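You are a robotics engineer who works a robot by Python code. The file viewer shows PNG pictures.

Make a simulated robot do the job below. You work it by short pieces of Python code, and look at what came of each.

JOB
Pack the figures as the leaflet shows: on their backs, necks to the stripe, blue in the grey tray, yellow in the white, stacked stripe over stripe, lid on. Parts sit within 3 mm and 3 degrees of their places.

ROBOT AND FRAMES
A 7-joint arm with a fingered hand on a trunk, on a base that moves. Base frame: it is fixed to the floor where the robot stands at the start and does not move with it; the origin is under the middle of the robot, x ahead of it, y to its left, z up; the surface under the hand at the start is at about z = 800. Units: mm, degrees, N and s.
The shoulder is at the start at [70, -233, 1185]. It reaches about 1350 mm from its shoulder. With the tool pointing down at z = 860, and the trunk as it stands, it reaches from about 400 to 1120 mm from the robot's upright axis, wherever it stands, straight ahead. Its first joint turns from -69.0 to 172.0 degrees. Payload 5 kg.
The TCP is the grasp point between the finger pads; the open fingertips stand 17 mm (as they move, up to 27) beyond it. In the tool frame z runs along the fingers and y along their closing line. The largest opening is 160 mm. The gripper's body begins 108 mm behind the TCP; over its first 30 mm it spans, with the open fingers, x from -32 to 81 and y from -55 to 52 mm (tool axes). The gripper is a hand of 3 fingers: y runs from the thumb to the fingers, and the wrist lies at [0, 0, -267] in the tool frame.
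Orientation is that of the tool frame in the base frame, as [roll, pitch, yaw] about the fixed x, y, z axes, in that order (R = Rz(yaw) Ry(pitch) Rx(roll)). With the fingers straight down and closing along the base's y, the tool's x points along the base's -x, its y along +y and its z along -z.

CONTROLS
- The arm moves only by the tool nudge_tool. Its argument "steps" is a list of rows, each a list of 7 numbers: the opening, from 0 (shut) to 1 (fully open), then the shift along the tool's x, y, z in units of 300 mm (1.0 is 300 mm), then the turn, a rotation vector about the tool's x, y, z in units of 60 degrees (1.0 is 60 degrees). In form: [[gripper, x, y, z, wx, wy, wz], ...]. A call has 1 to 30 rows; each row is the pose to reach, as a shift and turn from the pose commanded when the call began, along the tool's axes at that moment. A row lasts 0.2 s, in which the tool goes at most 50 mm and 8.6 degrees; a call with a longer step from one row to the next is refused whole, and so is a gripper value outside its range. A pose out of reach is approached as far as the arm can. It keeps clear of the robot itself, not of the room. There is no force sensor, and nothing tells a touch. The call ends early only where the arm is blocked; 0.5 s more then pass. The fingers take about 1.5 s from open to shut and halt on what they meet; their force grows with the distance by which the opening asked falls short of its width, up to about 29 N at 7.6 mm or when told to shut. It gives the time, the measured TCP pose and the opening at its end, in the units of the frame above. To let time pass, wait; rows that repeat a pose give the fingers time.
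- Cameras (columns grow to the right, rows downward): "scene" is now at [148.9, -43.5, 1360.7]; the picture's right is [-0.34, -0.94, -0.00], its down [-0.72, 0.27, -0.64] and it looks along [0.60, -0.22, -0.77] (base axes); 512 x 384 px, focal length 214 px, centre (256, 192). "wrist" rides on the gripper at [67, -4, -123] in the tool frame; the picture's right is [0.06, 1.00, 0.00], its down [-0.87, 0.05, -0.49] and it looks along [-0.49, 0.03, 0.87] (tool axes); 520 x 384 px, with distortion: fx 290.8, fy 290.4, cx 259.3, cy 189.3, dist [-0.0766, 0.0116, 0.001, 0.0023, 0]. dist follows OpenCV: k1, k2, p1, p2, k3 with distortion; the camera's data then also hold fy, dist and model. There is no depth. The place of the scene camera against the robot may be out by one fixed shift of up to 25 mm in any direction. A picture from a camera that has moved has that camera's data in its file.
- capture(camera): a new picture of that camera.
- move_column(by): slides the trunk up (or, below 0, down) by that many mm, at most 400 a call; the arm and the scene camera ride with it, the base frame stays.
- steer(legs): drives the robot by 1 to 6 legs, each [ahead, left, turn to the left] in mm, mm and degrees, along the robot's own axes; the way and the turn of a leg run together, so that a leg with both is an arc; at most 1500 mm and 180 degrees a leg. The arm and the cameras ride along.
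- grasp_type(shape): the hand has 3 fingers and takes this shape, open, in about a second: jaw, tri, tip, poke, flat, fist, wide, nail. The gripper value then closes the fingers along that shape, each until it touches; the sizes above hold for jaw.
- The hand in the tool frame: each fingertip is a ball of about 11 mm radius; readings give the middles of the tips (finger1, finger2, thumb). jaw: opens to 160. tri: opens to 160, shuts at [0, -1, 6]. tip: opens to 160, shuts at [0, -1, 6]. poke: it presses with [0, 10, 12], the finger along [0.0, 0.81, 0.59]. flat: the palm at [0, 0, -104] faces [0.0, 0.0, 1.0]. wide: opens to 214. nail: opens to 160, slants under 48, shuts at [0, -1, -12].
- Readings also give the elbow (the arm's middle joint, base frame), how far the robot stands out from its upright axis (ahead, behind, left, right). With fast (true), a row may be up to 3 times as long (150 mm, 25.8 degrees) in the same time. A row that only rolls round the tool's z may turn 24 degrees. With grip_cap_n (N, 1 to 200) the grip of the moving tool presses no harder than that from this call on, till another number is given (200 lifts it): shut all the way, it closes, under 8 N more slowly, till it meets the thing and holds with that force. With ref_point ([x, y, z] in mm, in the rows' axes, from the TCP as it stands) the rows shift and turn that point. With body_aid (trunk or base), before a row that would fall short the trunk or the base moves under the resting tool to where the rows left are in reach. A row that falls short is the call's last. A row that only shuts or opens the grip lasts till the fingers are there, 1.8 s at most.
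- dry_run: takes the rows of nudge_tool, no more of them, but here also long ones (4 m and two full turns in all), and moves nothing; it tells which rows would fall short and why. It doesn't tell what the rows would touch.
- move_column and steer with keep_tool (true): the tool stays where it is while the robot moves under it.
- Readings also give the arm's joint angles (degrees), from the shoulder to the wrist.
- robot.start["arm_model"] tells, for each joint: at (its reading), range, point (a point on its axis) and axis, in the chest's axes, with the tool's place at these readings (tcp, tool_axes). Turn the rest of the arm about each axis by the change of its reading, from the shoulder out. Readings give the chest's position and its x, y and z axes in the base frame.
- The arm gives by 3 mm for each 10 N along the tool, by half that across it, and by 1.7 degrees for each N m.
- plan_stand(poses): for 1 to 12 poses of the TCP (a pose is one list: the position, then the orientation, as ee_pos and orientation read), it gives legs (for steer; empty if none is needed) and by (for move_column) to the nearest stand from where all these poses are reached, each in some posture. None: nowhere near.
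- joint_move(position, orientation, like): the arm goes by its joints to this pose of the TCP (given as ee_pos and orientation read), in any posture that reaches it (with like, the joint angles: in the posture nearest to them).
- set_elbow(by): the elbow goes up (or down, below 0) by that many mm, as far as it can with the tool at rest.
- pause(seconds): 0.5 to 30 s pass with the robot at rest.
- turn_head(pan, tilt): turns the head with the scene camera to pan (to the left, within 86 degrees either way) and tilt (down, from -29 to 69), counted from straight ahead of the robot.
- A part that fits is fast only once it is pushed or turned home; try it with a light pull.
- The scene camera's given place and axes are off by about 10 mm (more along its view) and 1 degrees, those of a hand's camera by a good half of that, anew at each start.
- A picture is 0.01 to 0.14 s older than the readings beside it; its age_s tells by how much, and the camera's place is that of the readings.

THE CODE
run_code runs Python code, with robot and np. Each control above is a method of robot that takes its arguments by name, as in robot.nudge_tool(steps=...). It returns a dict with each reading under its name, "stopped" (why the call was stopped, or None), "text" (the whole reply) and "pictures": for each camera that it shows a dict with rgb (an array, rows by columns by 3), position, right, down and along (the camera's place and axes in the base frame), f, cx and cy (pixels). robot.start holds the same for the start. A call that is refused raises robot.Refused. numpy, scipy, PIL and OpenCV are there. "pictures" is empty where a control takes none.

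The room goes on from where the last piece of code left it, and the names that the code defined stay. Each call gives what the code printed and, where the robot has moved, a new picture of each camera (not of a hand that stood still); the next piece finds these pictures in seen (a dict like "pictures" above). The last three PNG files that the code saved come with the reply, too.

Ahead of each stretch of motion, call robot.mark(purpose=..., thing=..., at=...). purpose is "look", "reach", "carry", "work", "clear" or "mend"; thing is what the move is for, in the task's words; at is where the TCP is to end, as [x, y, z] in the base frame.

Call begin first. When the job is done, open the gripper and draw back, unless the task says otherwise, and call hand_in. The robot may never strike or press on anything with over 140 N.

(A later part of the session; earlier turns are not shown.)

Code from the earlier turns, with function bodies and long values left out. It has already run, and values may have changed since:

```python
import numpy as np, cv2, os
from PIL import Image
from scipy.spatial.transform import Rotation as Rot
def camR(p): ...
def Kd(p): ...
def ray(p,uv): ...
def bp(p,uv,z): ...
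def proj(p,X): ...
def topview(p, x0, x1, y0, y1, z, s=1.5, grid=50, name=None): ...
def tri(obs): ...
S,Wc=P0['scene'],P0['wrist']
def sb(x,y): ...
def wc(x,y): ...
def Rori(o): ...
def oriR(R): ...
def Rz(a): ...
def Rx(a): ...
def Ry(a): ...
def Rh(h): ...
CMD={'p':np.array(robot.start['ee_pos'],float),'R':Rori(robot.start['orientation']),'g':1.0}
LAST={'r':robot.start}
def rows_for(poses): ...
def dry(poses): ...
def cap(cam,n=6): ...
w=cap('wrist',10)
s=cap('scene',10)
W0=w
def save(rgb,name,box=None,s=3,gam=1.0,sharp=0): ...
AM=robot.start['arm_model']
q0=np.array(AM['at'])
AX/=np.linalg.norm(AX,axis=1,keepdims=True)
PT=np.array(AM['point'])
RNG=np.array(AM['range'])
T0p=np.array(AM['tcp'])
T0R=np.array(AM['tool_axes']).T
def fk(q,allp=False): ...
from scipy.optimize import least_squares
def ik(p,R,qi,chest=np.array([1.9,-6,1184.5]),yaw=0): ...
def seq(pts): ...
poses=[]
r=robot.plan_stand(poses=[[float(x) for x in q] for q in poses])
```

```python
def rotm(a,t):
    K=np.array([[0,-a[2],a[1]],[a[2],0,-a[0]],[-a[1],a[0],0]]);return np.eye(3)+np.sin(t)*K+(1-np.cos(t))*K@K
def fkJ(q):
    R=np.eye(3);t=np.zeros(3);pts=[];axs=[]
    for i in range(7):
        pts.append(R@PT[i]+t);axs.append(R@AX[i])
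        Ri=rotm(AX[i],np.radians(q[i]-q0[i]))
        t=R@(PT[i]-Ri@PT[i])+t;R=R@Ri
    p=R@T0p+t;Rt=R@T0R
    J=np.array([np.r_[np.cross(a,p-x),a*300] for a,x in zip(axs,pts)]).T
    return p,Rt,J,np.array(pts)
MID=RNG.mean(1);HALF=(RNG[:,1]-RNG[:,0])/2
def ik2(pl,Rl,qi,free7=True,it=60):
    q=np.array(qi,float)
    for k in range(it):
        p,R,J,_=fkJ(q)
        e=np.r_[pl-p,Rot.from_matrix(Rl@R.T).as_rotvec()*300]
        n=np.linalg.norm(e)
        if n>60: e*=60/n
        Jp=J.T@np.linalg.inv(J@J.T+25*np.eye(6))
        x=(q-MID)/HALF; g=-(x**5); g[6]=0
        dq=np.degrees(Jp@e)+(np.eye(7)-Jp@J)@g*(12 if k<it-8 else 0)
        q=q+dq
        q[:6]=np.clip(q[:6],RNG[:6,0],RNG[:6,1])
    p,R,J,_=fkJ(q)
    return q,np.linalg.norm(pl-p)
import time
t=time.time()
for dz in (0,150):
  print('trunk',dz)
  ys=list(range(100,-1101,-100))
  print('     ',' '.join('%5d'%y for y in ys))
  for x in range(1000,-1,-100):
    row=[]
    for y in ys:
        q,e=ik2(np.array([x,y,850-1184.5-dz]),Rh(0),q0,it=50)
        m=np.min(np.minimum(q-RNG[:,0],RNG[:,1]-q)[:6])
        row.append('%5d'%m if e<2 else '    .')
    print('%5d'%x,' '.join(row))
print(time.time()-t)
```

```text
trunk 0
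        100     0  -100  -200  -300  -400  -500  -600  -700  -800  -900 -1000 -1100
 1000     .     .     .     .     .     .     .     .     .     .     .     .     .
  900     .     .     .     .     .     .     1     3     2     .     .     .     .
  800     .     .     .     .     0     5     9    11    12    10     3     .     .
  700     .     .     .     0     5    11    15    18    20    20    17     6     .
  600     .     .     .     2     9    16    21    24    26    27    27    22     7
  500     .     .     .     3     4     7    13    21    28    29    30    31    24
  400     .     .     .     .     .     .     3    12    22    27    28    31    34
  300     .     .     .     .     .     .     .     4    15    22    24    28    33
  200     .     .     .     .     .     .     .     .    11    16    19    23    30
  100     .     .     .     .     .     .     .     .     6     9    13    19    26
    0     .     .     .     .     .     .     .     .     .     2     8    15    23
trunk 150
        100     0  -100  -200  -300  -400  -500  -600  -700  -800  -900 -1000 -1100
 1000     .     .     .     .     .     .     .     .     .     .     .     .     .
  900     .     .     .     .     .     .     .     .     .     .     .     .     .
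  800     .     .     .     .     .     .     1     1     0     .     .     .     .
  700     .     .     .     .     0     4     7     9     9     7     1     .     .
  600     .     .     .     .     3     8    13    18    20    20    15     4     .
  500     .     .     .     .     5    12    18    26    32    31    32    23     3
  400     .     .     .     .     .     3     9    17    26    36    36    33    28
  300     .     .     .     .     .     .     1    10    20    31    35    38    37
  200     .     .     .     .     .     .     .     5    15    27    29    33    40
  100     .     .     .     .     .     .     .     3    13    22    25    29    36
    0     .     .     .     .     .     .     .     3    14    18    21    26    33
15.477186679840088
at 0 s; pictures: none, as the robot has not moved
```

```python
from scipy.interpolate import RegularGridInterpolator as RGI
xs=np.arange(0,1001,100.);ys=np.arange(-1200,-199,100.);zs=np.array([-500,-400,-300,-200,-100.])
M=np.zeros((len(xs),len(ys),len(zs)));Q7=M.copy()
for i,x in enumerate(xs):
  for j,y in enumerate(ys):
    for k,z in enumerate(zs):
        q,e=ik2(np.array([x,y,z]),Rh(0),q0,it=40)
        M[i,j,k]=np.min(np.minimum(q-RNG[:,0],RNG[:,1]-q)[:6])-e/5;Q7[i,j,k]=q[6]
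Mi=RGI((xs,ys,zs),M,bounds_error=False,fill_value=-50);Q7i=RGI((xs,ys,zs),Q7,bounds_error=False,fill_value=0)
WP=np.array([(300,-400,830),(300,-400,930),(420,-510,830),(610,-380,830),(510,-260,830),(510,-260,950),(620,-50,830),(620,-50,980),(840,50,830),(840,50,960),(930,30,830),(930,30,930),(690,-490,830),(690,-490,950)],float)
best=[]
for th in range(-60,31,5):
  for bx in range(-200,600,25):
    for by in range(0,900,25):
      v=bx*0.663-by*0.749
      if v>30: continue
      L=(WP-np.array([bx,by,0]))@Rz(th)
      for dz in (-100,-50,0,50,100,150):
        m=Mi(L-np.array([0,0,1184.5+dz]))
        best.append((round(m.min(),1),th,bx,by,dz,round(v)))
best.sort(reverse=True)
for b in best[:12]: print(b)
for b in [b for b in best if b[4]==0][:8]: print(b)
```

```text
(np.float64(17.4), 0, 275, 650, 50, -305)
(np.float64(16.8), 0, 250, 650, 0, -321)
(np.float64(16.8), 0, 225, 625, 50, -319)
(np.float64(16.7), 0, 300, 675, 50, -307)
(np.float64(16.7), -5, 325, 675, 0, -290)
(np.float64(16.6), 0, 275, 675, 0, -323)
(np.float64(16.6), -5, 300, 650, 50, -288)
(np.float64(16.5), 0, 250, 625, 50, -302)
(np.float64(16.5), -5, 350, 675, 50, -274)
(np.float64(16.3), 5, 200, 625, 50, -336)
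(np.float64(16.2), -10, 350, 675, 0, -274)
(np.float64(16.0), 0, 300, 650, 50, -288)
(np.float64(16.8), 0, 250, 650, 0, -321)
(np.float64(16.7), -5, 325, 675, 0, -290)
(np.float64(16.6), 0, 275, 675, 0, -323)
(np.float64(16.2), -10, 350, 675, 0, -274)
(np.float64(15.9), 0, 275, 650, 0, -305)
(np.float64(15.8), 0, 225, 625, 0, -319)
(np.float64(15.8), -5, 350, 675, 0, -274)
(np.float64(15.8), -5, 300, 650, 0, -288)
at 0 s; pictures: none, as the robot has not moved
```

```python
for c in [(0,250,620),(0,225,600),(-5,300,650),(0,250,650)]:
    L=(WP-np.array([c[1],c[2],0]))@Rz(c[0])-np.array([0,0,1184.5]);print(c,np.round(Mi(L)),np.round(Q7i(L)+c[0]))
robot.mark(purpose='look',thing='floor beside the bench',at=[466,-652,1072])
r=robot.turn_head(pan=50,tilt=55)
print(r['text'])
s1=r['pictures']['scene'] if 'scene' in r['pictures'] else robot.capture(camera='scene')['pictures']['scene']
topview(s1,-400,1400,-300,1500,0,0.5,grid=200,name='a.png');
```

```text
(0, 250, 620) [20. 14. 33. 31. 24. 16. 18. 15. 23. 20. 19. 18. 26. 26.] [-24. -27. -24.  -8.  -2.  -4.  24.  23.  40.  39.  38.  36. -10. -12.]
(0, 225, 600) [20. 14. 32. 31. 25. 17. 18. 15. 22. 19. 17. 16. 26. 26.] [-21. -24. -22.  -6.   1.  -1.  28.  27.  42.  41.  39.  38.  -9. -12.]
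(-5, 300, 650) [24. 18. 34. 32. 25. 18. 18. 16. 23. 19. 18. 17. 23. 25.] [-28. -31. -29. -12.  -6.  -8.  19.  19.  37.  36.  35.  34. -12. -16.]
(0, 250, 650) [22. 17. 35. 32. 25. 17. 21. 18. 25. 21. 20. 18. 19. 24.] [-25. -29. -27. -11.  -5.  -7.  20.  19.  37.  36.  35.  33.  -4.  -7.]
t: 1.8
ee_pos: [466.1, -651.6, 1072.3]
orientation: [180.0, -0.1, -179.9]
width: 160.0
shape: jaw
fingertips: [[15.0, 89.6, 7.7], [-14.3, 90.1, 7.7], [-0.1, -91.4, 4.9]]
joint angles: [13.6, 122.1, -9.7, 118.8, -79.0, 29.7, 25.1]
elbow: [34.1, -712.3, 1478.6]
trunk travel left (down, up): [-575.0, 365.0]
robot x, y, heading: [-1.2, -2.0, 0.1]
stands out: [523.0, 280.0, 280.0, 818.0]
chest position: [1.9, -6.0, 1184.5]
chest axes: [[1.0, 0.0, -0.0017], [0.0, 1.0, 0.0059], [0.0017, -0.0059, 1.0]]
head pan, tilt: [50.0, 54.9]
at 2 s; pictures: scene, wrist, a.png
```

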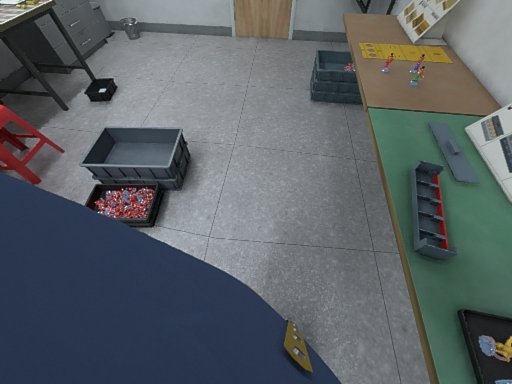

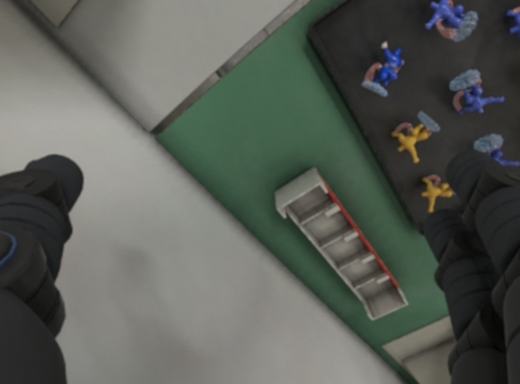

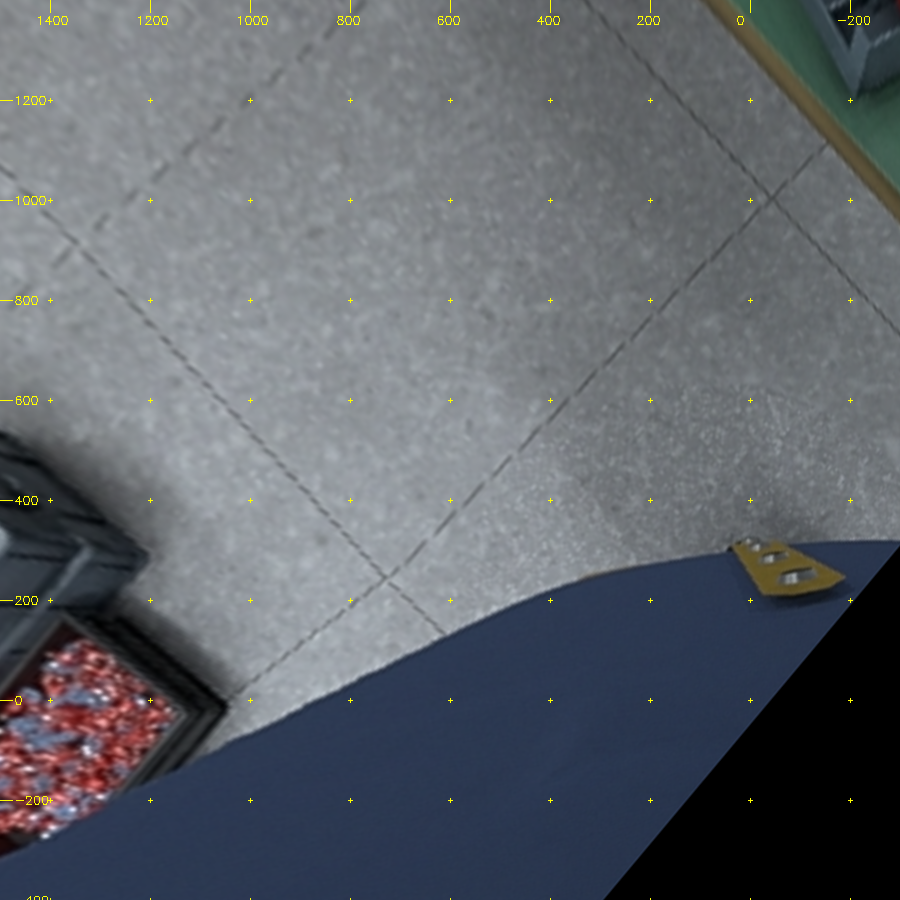

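```python
robot.mark(purpose='reach',thing='stand for reaching figures, trays and lid',at=[741,-20,1072])
r=robot.steer(legs=[[275,630,0]])
print(r['text'])
r=robot.turn_head(pan=-60,tilt=36)
print(r['text'])
LAST['r']=r
```

```text
t: 5.4
ee_pos: [741.4, -30.4, 1072.5]
orientation: [-179.9, -0.2, -179.9]
width: 160.0
shape: jaw
fingertips: [[15.4, 89.5, 6.7], [-15.0, 89.4, 6.2], [-0.1, -91.4, 4.9]]
joint angles: [13.9, 122.1, -10.1, 118.8, -79.0, 29.6, 24.8]
elbow: [313.4, -89.8, 1474.8]
trunk travel left (down, up): [-575.0, 365.0]
robot x, y, heading: [273.0, 621.1, -0.2]
stands out: [523.0, 280.0, 280.0, 815.0]
chest position: [279.2, 616.3, 1184.9]
chest axes: [[1.0, -0.0008, -0.0026], [0.0008, 1.0, 0.004], [0.0026, -0.004, 1.0]]
head pan, tilt: [50.0, 54.9]
t: 7.7
ee_pos: [741.0, -30.7, 1072.1]
orientation: [180.0, -0.1, -179.9]
width: 160.0
shape: jaw
fingertips: [[15.4, 89.5, 6.7], [-15.0, 89.4, 6.2], [-0.1, -91.4, 4.9]]
joint angles: [13.7, 122.1, -9.8, 118.9, -79.0, 29.6, 25.1]
elbow: [312.0, -92.9, 1481.8]
trunk travel left (down, up): [-575.0, 365.0]
robot x, y, heading: [272.7, 620.6, -0.3]
stands out: [523.0, 280.0, 280.0, 818.0]
chest position: [278.8, 614.6, 1183.9]
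chest axes: [[1.0, -0.0009, -0.0017], [0.0009, 1.0, 0.0059], [0.0017, -0.0059, 1.0]]
head pan, tilt: [-60.1, 36.1]
at 8 s; pictures: scene, wrist
```

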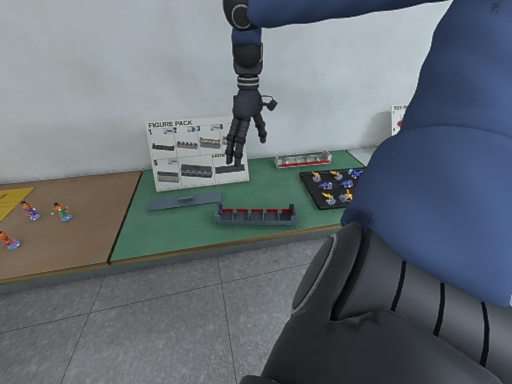

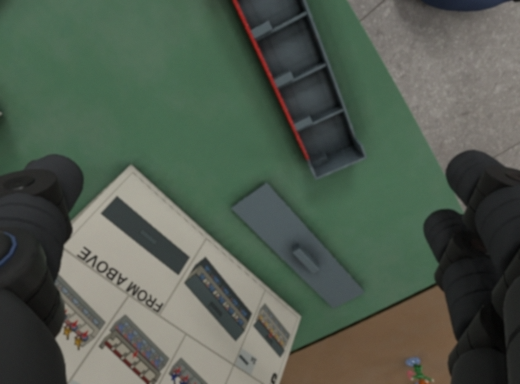

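```python
def cap(cam='wrist',n=6):
    acc=[];p=None
    for i in range(n):
        p=robot.capture(camera=cam)['pictures'][cam]; acc.append(p['rgb'].astype(np.float32))
    a=np.array(acc); q=dict(p); q['rgb']=np.clip(a.mean(0),0,255)
    r=LAST['r']; q['tp']=np.array(r['ee_pos'],float); q['tR']=Rori(r['orientation']); q['tips']=np.array(r['fingertips']); q['width']=r['width']
    return q
V={}
V['g0']=cap('wrist',10); S1=cap('scene',3)
CMD['p']=np.array(r['ee_pos'],float);CMD['R']=Rori(r['orientation'])
save(V['g0']['rgb'],'a.png',(220,0,380,190),6,0.7,1.2)
save(V['g0']['rgb'][::-1,::-1],'b.png',(200,0,480,230),4.5,1,1.2)
topview(V['g0'],600,1150,-300,250,805,2,name='c.png');
print({k:v for k,v in V['g0'].items() if k!='rgb'})
```

```text
{'position': array([ 674.5,  -35.7, 1195.6]), 'right': array([-0.0623,  0.998 ,  0.0014]), 'down': array([0.8702, 0.0537, 0.4898]), 'along': array([ 0.4888,  0.0317, -0.8718]), 'f': 290.8, 'cx': 259.3, 'cy': 189.3, 'fy': 290.4, 'dist': array([-0.0766,  0.0116,  0.001 ,  0.0023,  0.    ]), 'model': 'radial', 'age_s': 0.049, 'tp': array([ 741. ,  -30.7, 1072.1]), 'tR': array([[-9.99996954e-01, -1.74532837e-03, -1.74532571e-03],
       [-1.74532571e-03,  9.99998477e-01, -3.04617110e-06],
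       [ 1.74532837e-03,  1.22464447e-16, -9.99998477e-01]]), 'tips': array([[ 15.4,  89.5,   6.7],
       [-15. ,  89.4,   6.2],
       [ -0.1, -91.4,   4.9]]), 'width': 160.0}
at 8 s; pictures: a.png, b.png, c.png
```

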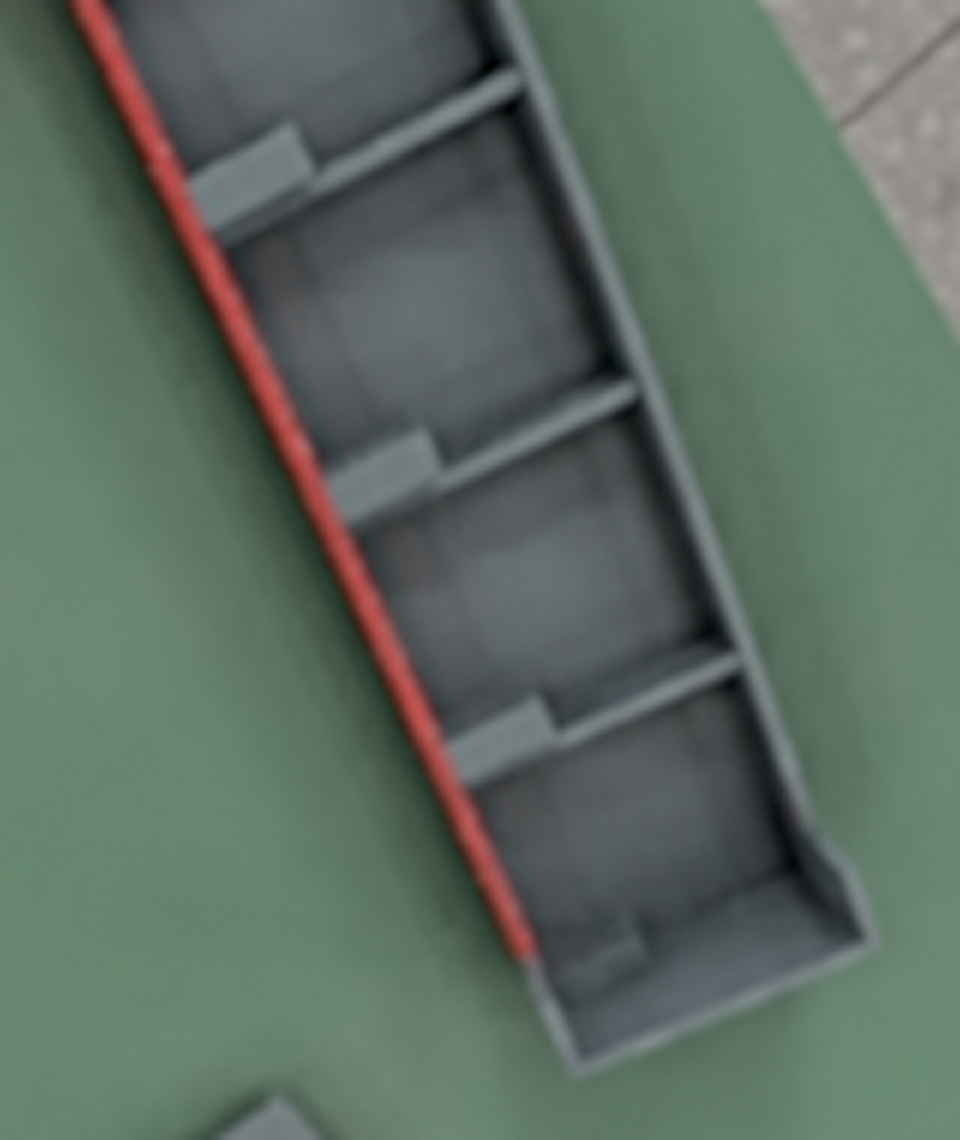

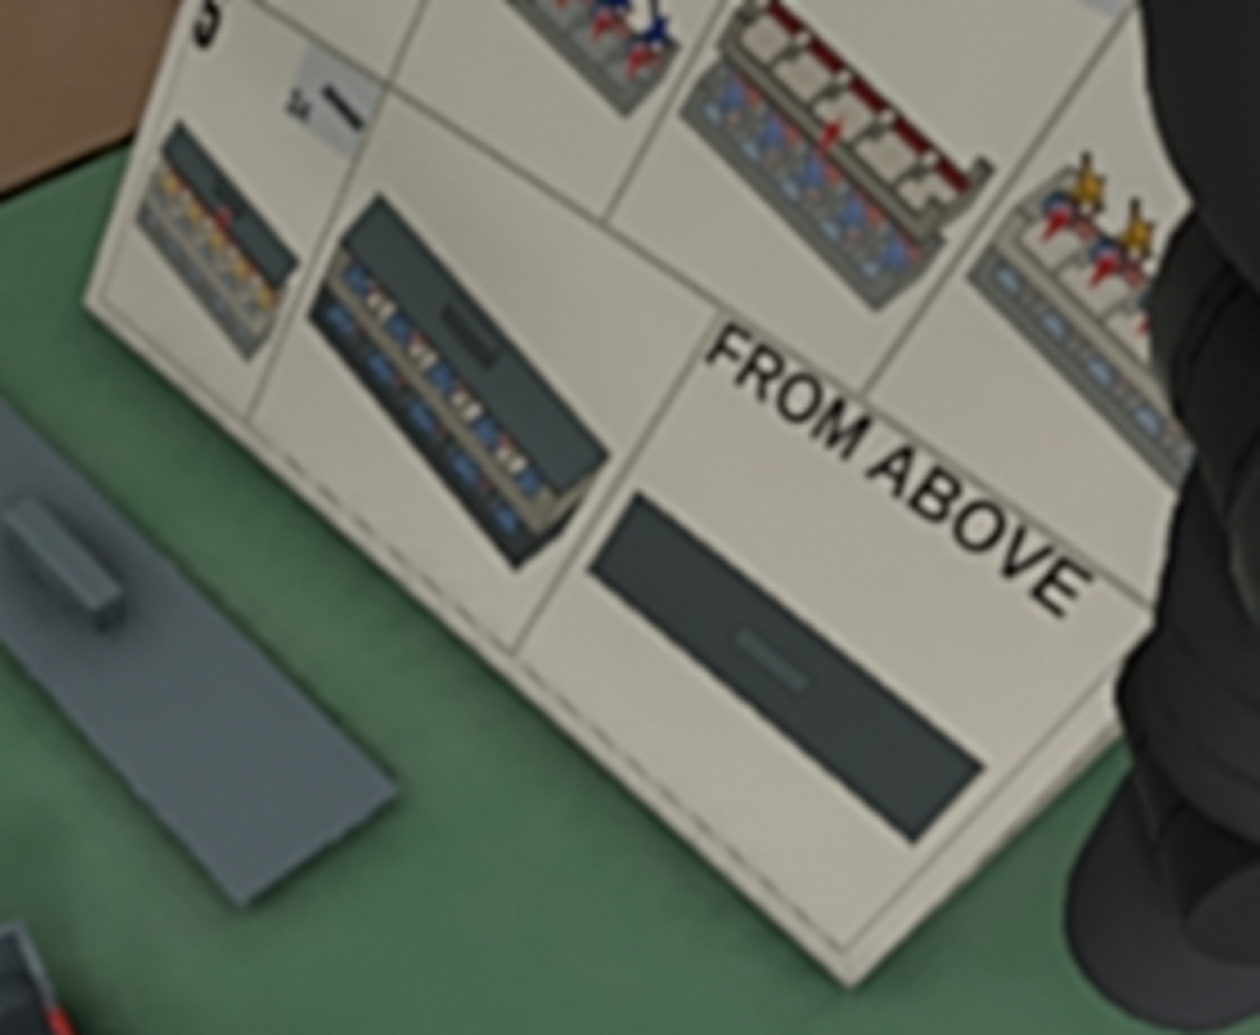

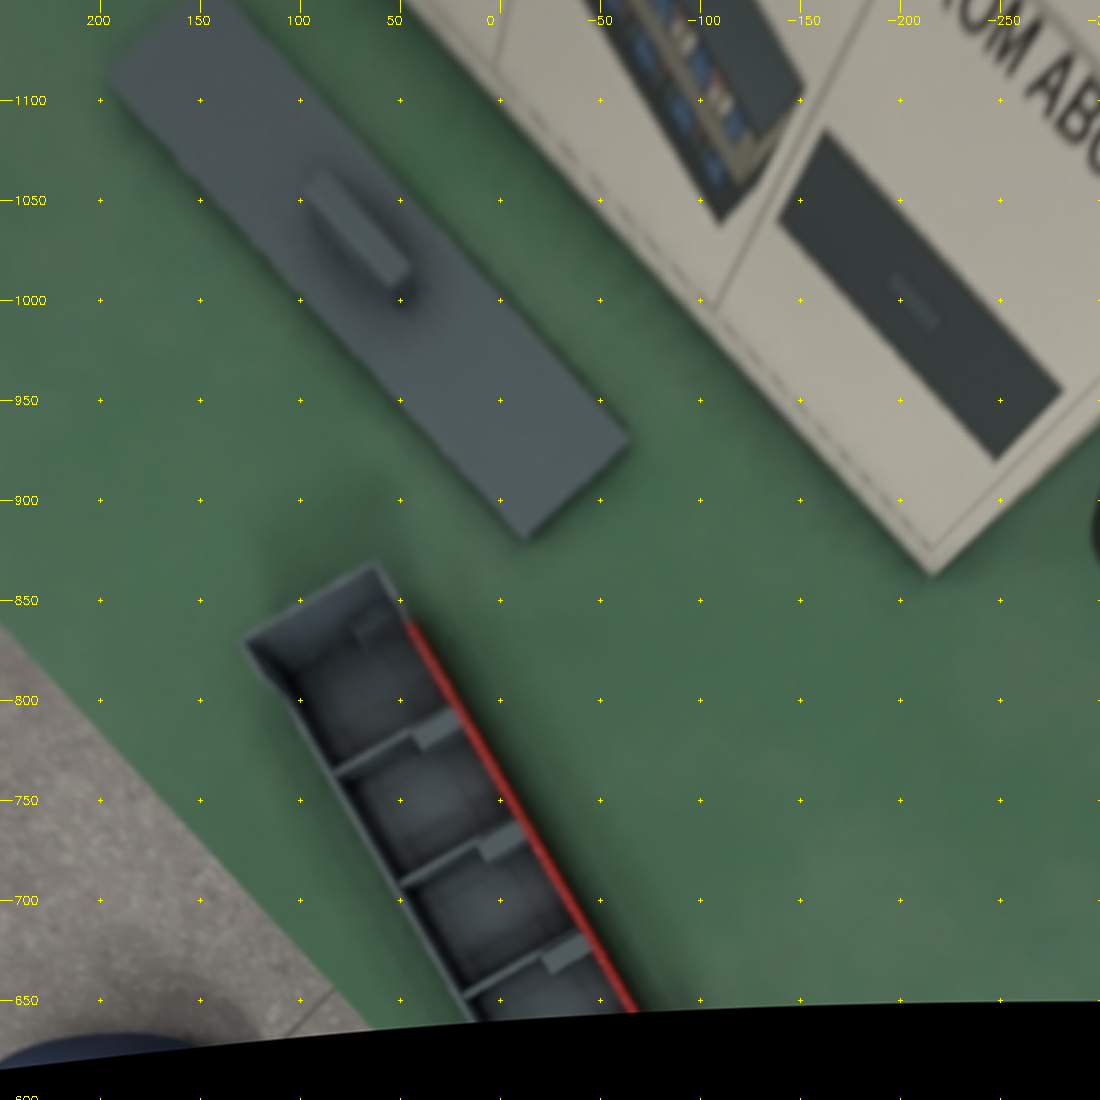

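```python
def Rx7(x): return Rh(x[3])@Rot.from_rotvec([x[4],x[5],0],degrees=True).as_matrix()
def state_from(p,R,hguess,g):
    f=lambda v:Rot.from_matrix(Rx7([0,0,0,*v]).T@R).as_rotvec(degrees=True)
    s=least_squares(f,[hguess,0,0]).x
    return np.r_[p,s,g]
CMD['x']=state_from(CMD['p'],CMD['R'],0,1.0)
def plan(wps,vmax=42.,wmax=7.8,blend=40.,acc=14.,vend=None):
    """wps: list of 7-vectors [x,y,z,h,tx,ty,g]; returns list of states, one a row"""
    W=[CMD['x'].copy()]+[np.array(w,float) for w in wps]
    def cost(d): return max(np.linalg.norm(d[:3]),np.linalg.norm(d[3:6])*vmax/wmax,abs(d[6])*vmax/0.125,1e-6)
    dense=[W[0]]
    for i in range(1,len(W)-1):
        a,b,c=W[i-1],W[i],W[i+1]
        la,lc=np.linalg.norm((b-a)[:3])+1e-6,np.linalg.norm((c-b)[:3])+1e-6
        A=b+(a-b)*min(blend/la,0.5);C=b+(c-b)*min(blend/lc,0.5)
        dense+=list(np.linspace(dense[-1],A,30)[1:])
        for t in np.linspace(0,1,20)[1:]: dense.append((1-t)**2*A+2*t*(1-t)*b+t*t*C)
    dense+=list(np.linspace(dense[-1],W[-1],30)[1:])
    D=np.array(dense);s=np.r_[0,np.cumsum([cost(d) for d in np.diff(D,axis=0)])];L=s[-1]
    for n in range(1,200):
        k=np.arange(n);v=np.minimum(vmax,np.minimum(acc*(k+.7),(vend or acc)*(n-k-.3)))
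        if v.sum()>=L: break
    ss=np.cumsum(v)*L/v.sum()
    return [np.array([np.interp(q,s,D[:,j]) for j in range(7)]) for q in ss]
LOG=[]
def send(states,**kw):
    r=None
    nch=int(np.ceil(len(states)/30))
    for ch in np.array_split(np.arange(len(states)),nch):
        st=[states[i] for i in ch]
        r=robot.nudge_tool(steps=rows_for([(x[:3],Rx7(x),x[6]) for x in st]),**kw)
        x=st[-1];CMD['x']=x.copy();CMD['p']=x[:3].copy();CMD['R']=Rx7(x);LAST['r']=r
        m=state_from(np.array(r['ee_pos']),Rori(r['orientation']),x[3],x[6])
        LOG.append((x.copy(),m.copy(),r['t']))
        if r['stopped'] or 'short' in r['text']:
            print('!!',r['text']);break
    print('t',r['t'],'cmd',np.round(x,2),'err',np.round((m-x)[:6],2),'w',r['width'],'q',r['joint angles'])
    return r
def check(states):
    idx=np.unique(np.linspace(0,len(states)-1,min(len(states),15)).astype(int))
    r=robot.dry_run(steps=rows_for([(states[i][:3],Rx7(states[i]),states[i][6]) for i in idx]))
    t=r['text'].split('\n')[0]
    return t.startswith('every'),t
def go(wps,kw={},**k):
    st=plan(wps,**k);ok,t=check(st)
    if not ok: print('NOT MOVED:',t);return None
    return send(st,**kw)
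robot.mark(purpose='reach',thing='blue figure',at=[640,-190,1000])
r=go([[640,-190,1000,-122,0,0,1]])
V['f0']=cap()
save(V['f0']['rgb'],'a.png',(100,60,420,300),4,0.8,1.2)
```

```text
t 12.7 cmd [ 640. -190. 1000. -122.    0.    0.    1.] err [ 0.1  0.2  2.2 -0.4  0.  -0. ] w 160.1 q [28.1, 125.5, -40.9, 111.7, -70.9, 25.4, 127.6]
at 13 s; pictures: scene, wrist, a.png
```

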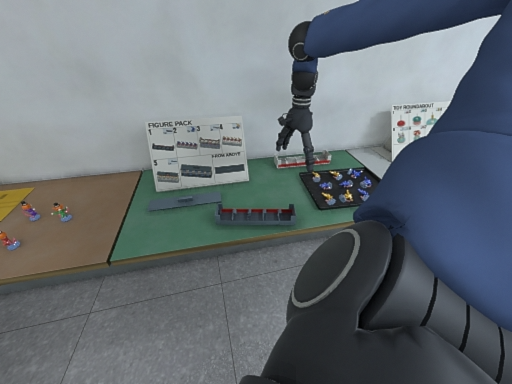

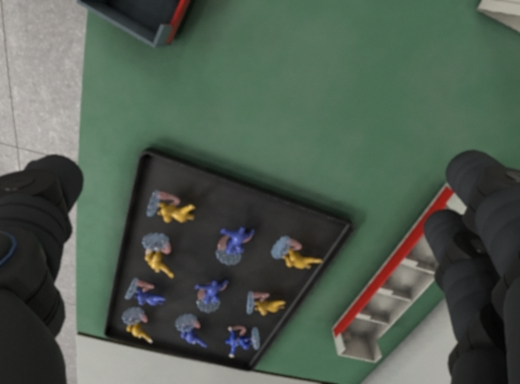

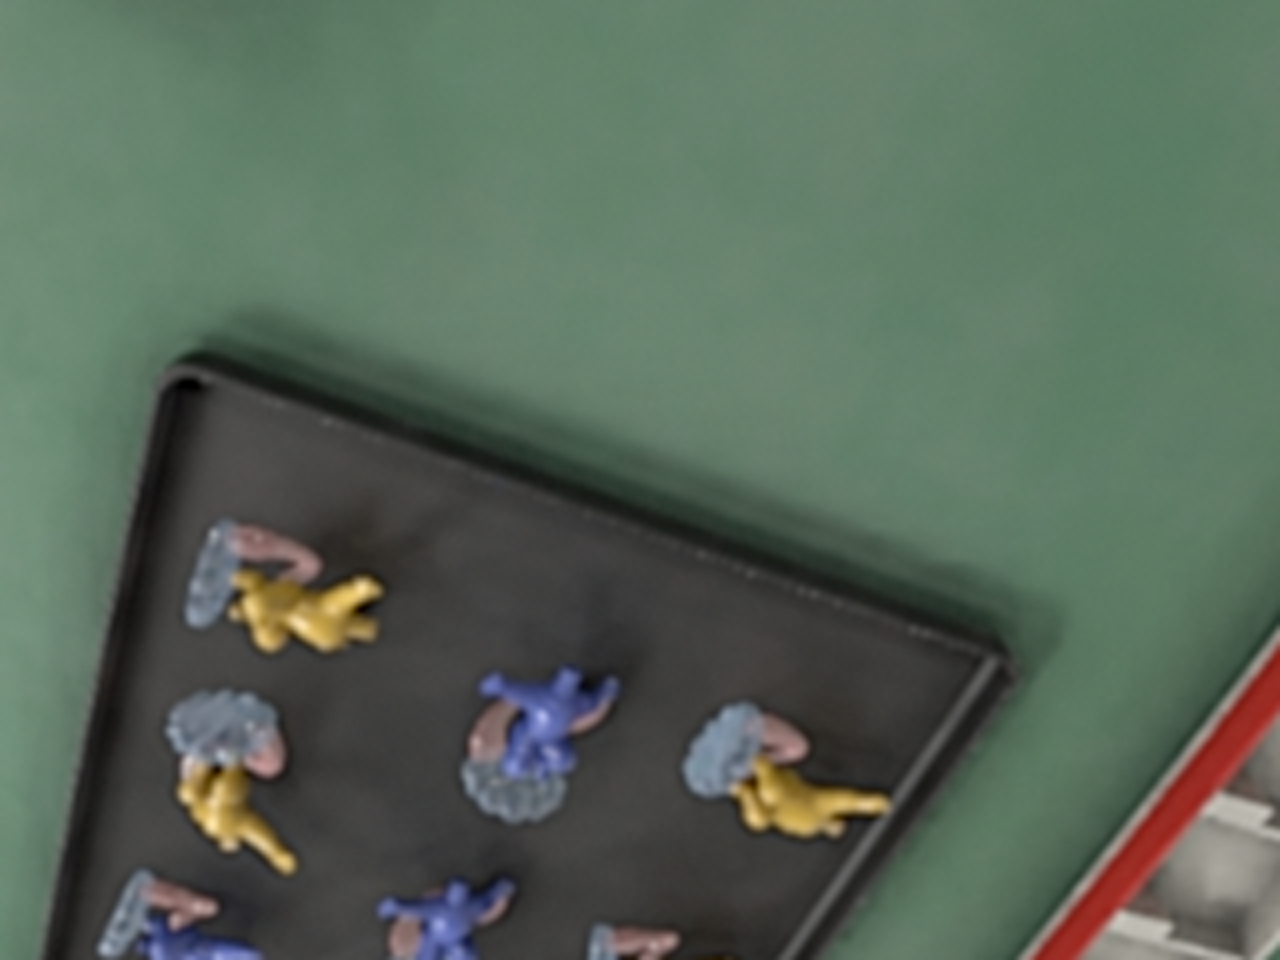

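```python
for nm,uv in dict(B1=(235,243),B2=(210,293),Y3=(172,210),Y1=(297,255),B5=(192,332)).items(): print(nm,np.round(bp(V['f0'],uv,835)))
p=bp(V['f0'],(235,243),835)
robot.mark(purpose='reach',thing='blue figure',at=[float(p[0]),float(p[1]),915])
r=go([[p[0]+8,p[1]+10,915,-128,0,0,1]])
V['f1']=cap()
save(V['f1']['rgb'],'a.png',(100,40,420,300),4,0.8,1.2)
```

```text
B1 [ 528. -329.  835.]
B2 [ 447. -392.  835.]
Y3 [ 487. -249.  835.]
Y1 [ 589. -386.  835.]
B5 [ 368. -456.  835.]
t 14.7 cmd [ 535.59 -318.94  915.   -128.      0.      0.      1.  ] err [-2.29  2.24  3.5  -0.3   0.   -0.1 ] w 160.1 q [33.9, 125.5, -62.4, 101.0, -62.1, 23.6, 117.6]
at 15 s; pictures: scene, wrist, a.png
```

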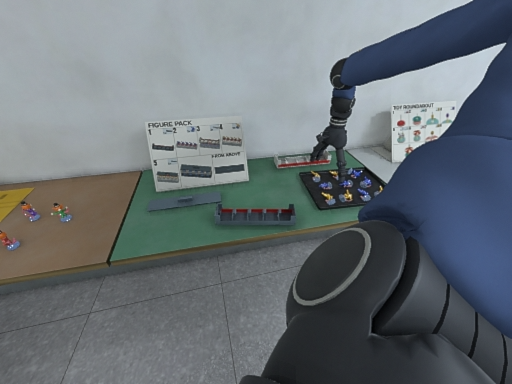

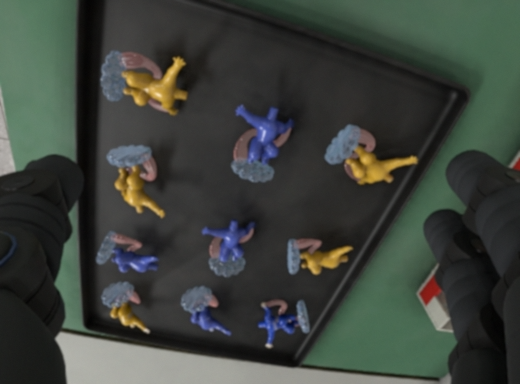

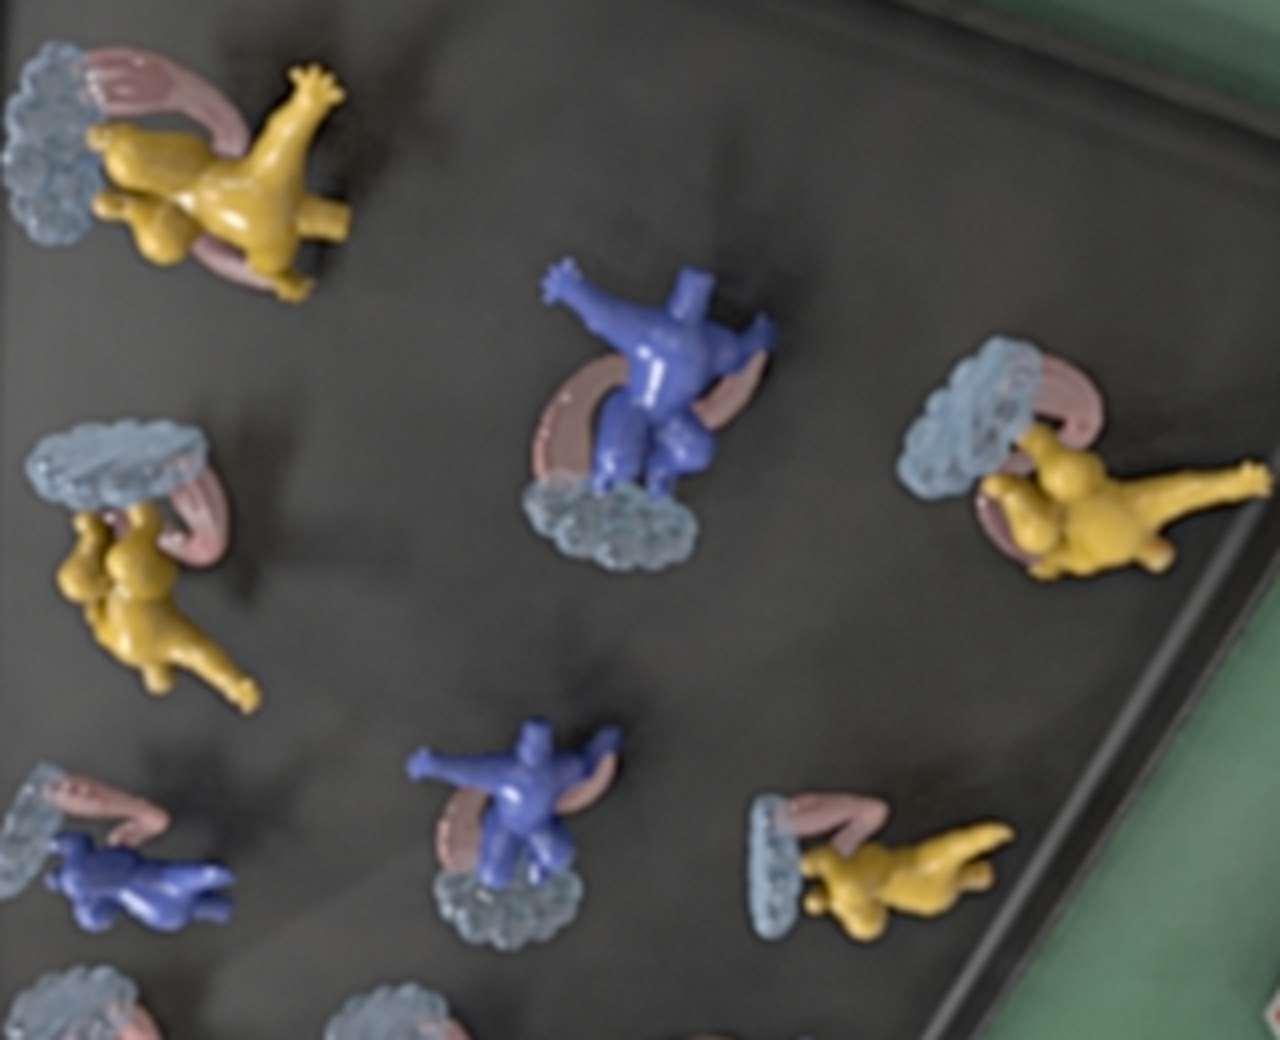

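```python
def overlay(p,name,box=None,s=3,pts=[],lines=[],gam=0.8,sharp=1.0,ret=False):
    a=np.asarray(p['rgb']).astype(np.float32)
    if sharp: a=a+sharp*(a-cv2.GaussianBlur(a,(0,0),1.2))
    a=255*(np.clip(a,0,255)/255)**gam
    if box is None: box=(0,0,a.shape[1],a.shape[0])
    box=(max(0,int(box[0])),max(0,int(box[1])),min(a.shape[1],int(box[2])),min(a.shape[0],int(box[3])))
    a=a[box[1]:box[3],box[0]:box[2]]
    a=np.ascontiguousarray(np.clip(cv2.resize(a,None,fx=s,fy=s,interpolation=cv2.INTER_CUBIC),0,255).astype(np.uint8))
    T=lambda uv:(np.array(uv,float)-box[:2]+.5)*s-.5
    for uv,col in pts:
        for q in np.atleast_2d(T(uv)): cv2.circle(a,(int(q[0]*8),int(q[1]*8)),16,col,-1,cv2.LINE_AA,3)
    for uv,col in lines:
        q=T(uv)
        if np.abs(q).max()<2e4: cv2.polylines(a,[np.round(q*8).astype(np.int32)],False,col,1,cv2.LINE_AA,3)
    if name: Image.fromarray(a).save(name)
    if ret: return a
def sphere_outline(p,c,r,n=40):
    o=np.array(p['position']);d=c-o;L=np.linalg.norm(d);d=d/L
    a=np.cross(d,[0.3,0.2,1]);a/=np.linalg.norm(a);b=np.cross(d,a)
    t=np.linspace(0,2*np.pi,n)[:,None];rr=r*np.sqrt(1-(r/L)**2)
    return proj(p,c-d*r*r/L+rr*(np.cos(t)*a+np.sin(t)*b))
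for k,v in V.items():
    print(k,np.round(v['tR'].T@(v['position']-v['tp']),2),np.round(v['tR'].T@camR(v),4).tolist())
v=V['g0']
ln=[(sphere_outline(v,v['tp']+v['tR']@t,11),(255,0,0)) for t in v['tips']]
overlay(v,'a.png',(0,130,130,260),7,lines=ln,gam=0.55)
overlay(v,'b.png',(390,130,520,280),7,lines=ln,gam=0.55)
```

```text
g0 [  66.72   -4.88 -123.38] [[0.0606, -0.8694, -0.4904], [0.9981, 0.0522, 0.0308], [-0.0013, -0.4913, 0.8709]]
f0 [  66.4   -5.3 -123.8] [[0.0644, -0.8701, -0.4887], [0.998, 0.0553, 0.0329], [-0.0015, -0.4898, 0.8719]]
f1 [  66.15   -3.1  -121.92] [[0.0658, -0.8701, -0.4887], [0.9979, 0.0567, 0.0334], [-0.0012, -0.4898, 0.8719]]
at 15 s; pictures: a.png, b.png
```

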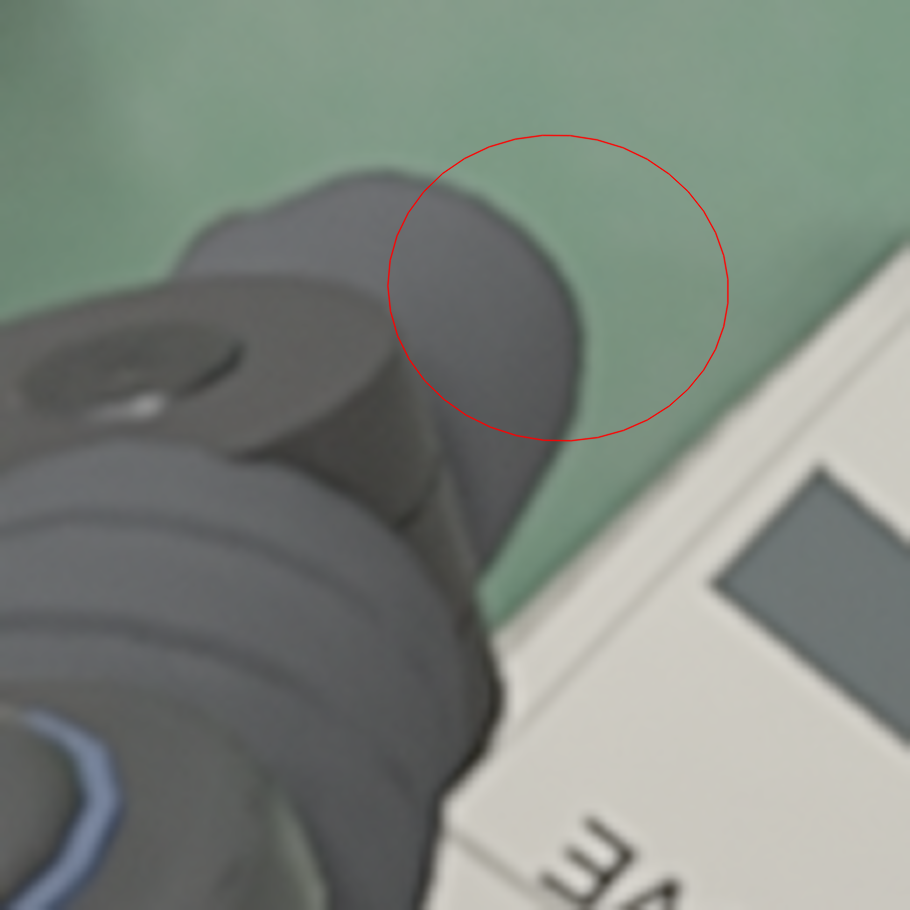

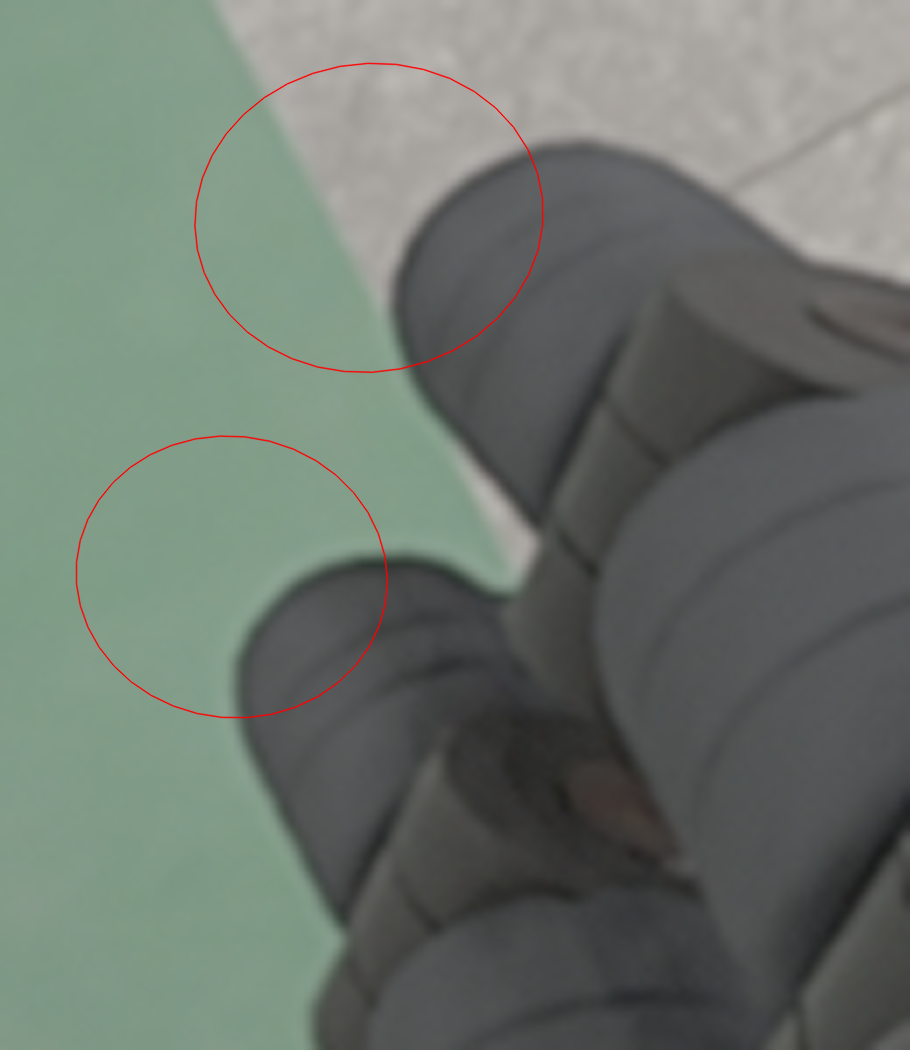

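```python
r=LAST['r'];print(r['text'])
for p in (r['pictures']['wrist'],seen['wrist'],robot.capture(camera='wrist')['pictures']['wrist'],V['f1']):
    print(p['position'],p['right'],p['down'],p['along'],p['age_s'])
p=r['pictures']['wrist'];R=Rori(r['orientation'])
print(R.T@(p['position']-np.array(r['ee_pos'])),np.round(R.T@camR(p),4))
p=Wc;R=Rori(robot.start['orientation'])
print(R.T@(p['position']-np.array(robot.start['ee_pos'])),np.round(R.T@camR(p),4))
print(robot.dry_run(steps=[[1,0,0,0,0,0,0]])['text'])
print([m for m in dir(robot) if not m.startswith('_')])
```

```text
t: 14.7
ee_pos: [533.3, -316.7, 918.5]
orientation: [180.0, 0.1, 51.7]
width: 160.1
shape: jaw
fingertips: [[15.4, 89.5, 6.7], [-15.0, 89.4, 6.2], [-0.1, -91.4, 4.9]]
joint angles: [33.9, 125.5, -62.4, 101.0, -62.1, 23.6, 117.6]
elbow: [194.1, -89.7, 1443.0]
joints allow a turn about the tool's z of: [60.0, -330.0]
trunk travel left (down, up): [-575.0, 365.0]
robot x, y, heading: [272.7, 620.6, -0.3]
stands out: [355.0, 280.0, 280.0, 1022.0]
chest position: [276.0, 612.4, 1184.3]
chest axes: [[1.0, -0.001, -0.0005], [0.001, 1.0, 0.0067], [0.0005, -0.0067, 1.0]]
head pan, tilt: [-60.1, 36.1]
Traceback (most recent call last):
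  File "code16", line 3, in <module>
    for p in (r['pictures']['wrist'],seen['wrist'],robot.capture(camera='wrist')['pictures']['wrist'],V['f1']):
              ~~~~~~~~~~~~~^^^^^^^^^
KeyError: 'wrist'
at 15 s; pictures: none, as the robot has not moved
```

```python
for p in (seen['wrist'],robot.capture(camera='wrist')['pictures']['wrist'],V['f1']):
    print(p['position'],p['right'],p['down'],p['along'],p['age_s'])
p=Wc;R=Rori(robot.start['orientation'])
print(R.T@(p['position']-np.array(robot.start['ee_pos'])),np.round(R.T@camR(p),4))
print(robot.dry_run(steps=[[1,0,0,0,0,0,0]])['text'])
print([m for m in dir(robot) if not m.startswith('_')])
for l in LOG: print(l)
```

```text
[ 572.  -262.7 1040.3] [ 0.8239 -0.5668  0.0011] [-0.4942 -0.7173  0.4913] [-0.2776 -0.4054 -0.871 ] 0.024
[ 572.  -262.7 1040.3] [ 0.8239 -0.5668  0.0011] [-0.4942 -0.7173  0.4913] [-0.2776 -0.4054 -0.871 ] 0.024
[ 572.  -262.7 1040.3] [ 0.8239 -0.5668  0.0011] [-0.4942 -0.7173  0.4913] [-0.2776 -0.4054 -0.871 ] 0.024
[  67.22372152   -4.18305645 -123.88286122] [[ 6.060e-02 -8.692e-01 -4.907e-01]
 [ 9.982e-01  5.260e-02  3.000e-02]
 [-4.000e-04 -4.915e-01  8.708e-01]]
every row is in reach
fingertips at the last pose, as now bent (base frame): [[615.0, -361.0, 911.0], [596.0, -385.0, 911.0], [462.0, -260.0, 912.0]]
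['Refused', 'start']
(array([ 640., -190., 1000., -122.,    0.,    0.,    1.]), array([ 6.40100000e+02, -1.89800000e+02,  1.00220000e+03, -1.22400000e+02,
        1.70992256e-19, -6.63713699e-20,  1.00000000e+00]), 12.7)
(array([ 535.59279459, -318.93891093,  915.        , -128.        ,
          0.        ,    0.        ,    1.        ]), array([ 5.33300000e+02, -3.16700000e+02,  9.18500000e+02, -1.28300000e+02,
        1.00806353e-13, -1.00000000e-01,  1.00000000e+00]), 14.7)
at 15 s; pictures: scene, wrist
```

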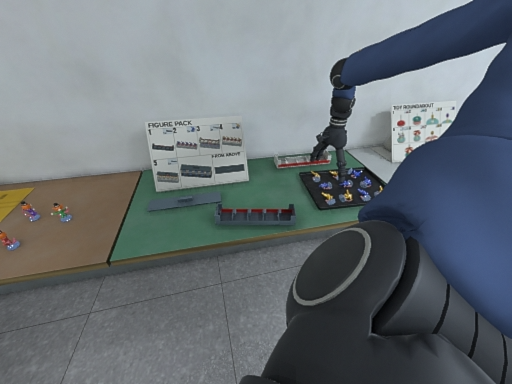

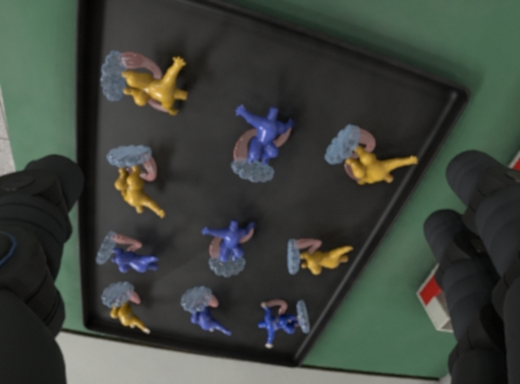

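```python
R_=Rori(robot.start['orientation'])
TC=R_.T@(Wc['position']-np.array(robot.start['ee_pos']));RC=Rot.from_matrix(R_.T@camR(Wc)).as_matrix()
def toolpose(p):
    tR=Rot.from_matrix(camR(p)@RC.T).as_matrix();return np.array(p['position'])-tR@TC,tR
W0['tips']=np.array(robot.start['fingertips']);V['w0']=W0
for k,v in V.items():
    v['tp'],v['tR']=toolpose(v);print(k,np.round(v['tp'],1),np.round(state_from(v['tp'],v['tR'],-60,1)[3:6],2))
CAL=np.zeros(7) # shift in camera axes, rotvec deg, focal scale %
def cam(v,c=None,dp=None):
    c=CAL if c is None else c
    tR,tp=v['tR'],v['tp']
    dp=v.get('dp') if dp is None else dp
    if dp is not None:
        tp=tp+dp[:3];tR=Rot.from_rotvec(dp[3:6],degrees=True).as_matrix()@tR
    R=tR@RC@Rot.from_rotvec(c[3:6],degrees=True).as_matrix()
    k=1+c[6]/100
    return dict(rgb=v.get('rgb'),position=tp+tR@(TC+RC@c[:3]),right=R[:,0],down=R[:,1],along=R[:,2],f=290.8*k,fy=290.4*k,cx=259.3,cy=189.3,dist=Wc['dist'])
from scipy.ndimage import map_coordinates
def samp(img,uv,order=1):
    uv=np.asarray(uv);sh=uv.shape[:-1];c=[uv[...,1].ravel(),uv[...,0].ravel()]
    if img.ndim==2: return map_coordinates(img,c,order=order,mode='nearest').reshape(sh)
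    return np.stack([map_coordinates(img[...,k],c,order=order,mode='nearest').reshape(sh) for k in range(img.shape[2])],-1)
def arc_edges(img,c,r0,a0,a1,n=14,w=7):
    out=[]
    g=cv2.GaussianBlur(img.astype(np.float32),(0,0),0.5)
    for a in np.radians(np.linspace(a0,a1,n)):
        d=np.array([np.cos(a),-np.sin(a)]);rs=np.arange(r0-w,r0+w,0.1)
        pr=samp(g,np.array(c)+rs[:,None]*d,3);gr=np.linalg.norm(np.gradient(pr,axis=0),axis=1)
        out.append(np.array(c)+rs[gr.argmax()]*d)
    return np.array(out)
v=V['g0']
FE=[arc_edges(v['rgb'],(469,174),23,85,200),arc_edges(v['rgb'],(445,230),21,80,190),arc_edges(v['rgb'],(58,178),24,-15,95)]
def tipres(c,v=v,FE=FE,rad=11):
    p=cam(v,c);out=[]
    for E,t in zip(FE,v['tips']):
        d=v['tp']+v['tR']@t-p['position'];rr=ray(p,E)
        out.append(np.linalg.norm(d-(rr@d)[:,None]*rr,axis=1)-rad)
    return np.concatenate(out)
s=least_squares(lambda c:np.r_[tipres(np.r_[c,0])/0.2,c[:3]/[5,5,12],c[3:6]/0.6],np.zeros(6));print(np.round(s.x,2),np.round(tipres(np.r_[s.x,0]),1))
p=cam(v,np.r_[s.x,0])
ln=[(sphere_outline(p,v['tp']+v['tR']@t,11),(255,0,0)) for t in v['tips']]
pt=[(E,(0,255,255)) for E in FE]
overlay(v,'a.png',(0,130,130,260),7,lines=ln,pts=pt,gam=0.55)
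overlay(v,'b.png',(390,130,520,280),7,lines=ln,pts=pt,gam=0.55)
```

```text
g0 [ 741.5  -31.3 1071.6] [ 0.1  -0.05  0.12]
f0 [ 639.2 -189.9 1002. ] [-1.2218e+02 -6.0000e-02  1.2000e-01]
f1 [ 534.  -318.3  916.4] [-1.28e+02 -5.00e-02  2.00e-02]
w0 [ 465.9 -651.6 1072. ] [ 0.1 -0.   0.1]
[ 39.86 -16.8   13.18  -8.01  -9.72   2.36] [ 3.1  1.9  0.8 -0.3 -1.2 -1.8 -2.2 -2.2 -1.9 -1.   0.   1.4  2.8  4.3
  3.8  2.6  1.3  0.1 -1.  -2.  -2.6 -2.9 -2.7 -2.1 -1.   0.4  1.8  3.3
  1.1  0.7  0.5  0.2 -0.1 -0.3 -0.5 -0.4 -0.5 -0.2 -0.   0.2  0.5  1. ]
at 15 s; pictures: a.png, b.png
```

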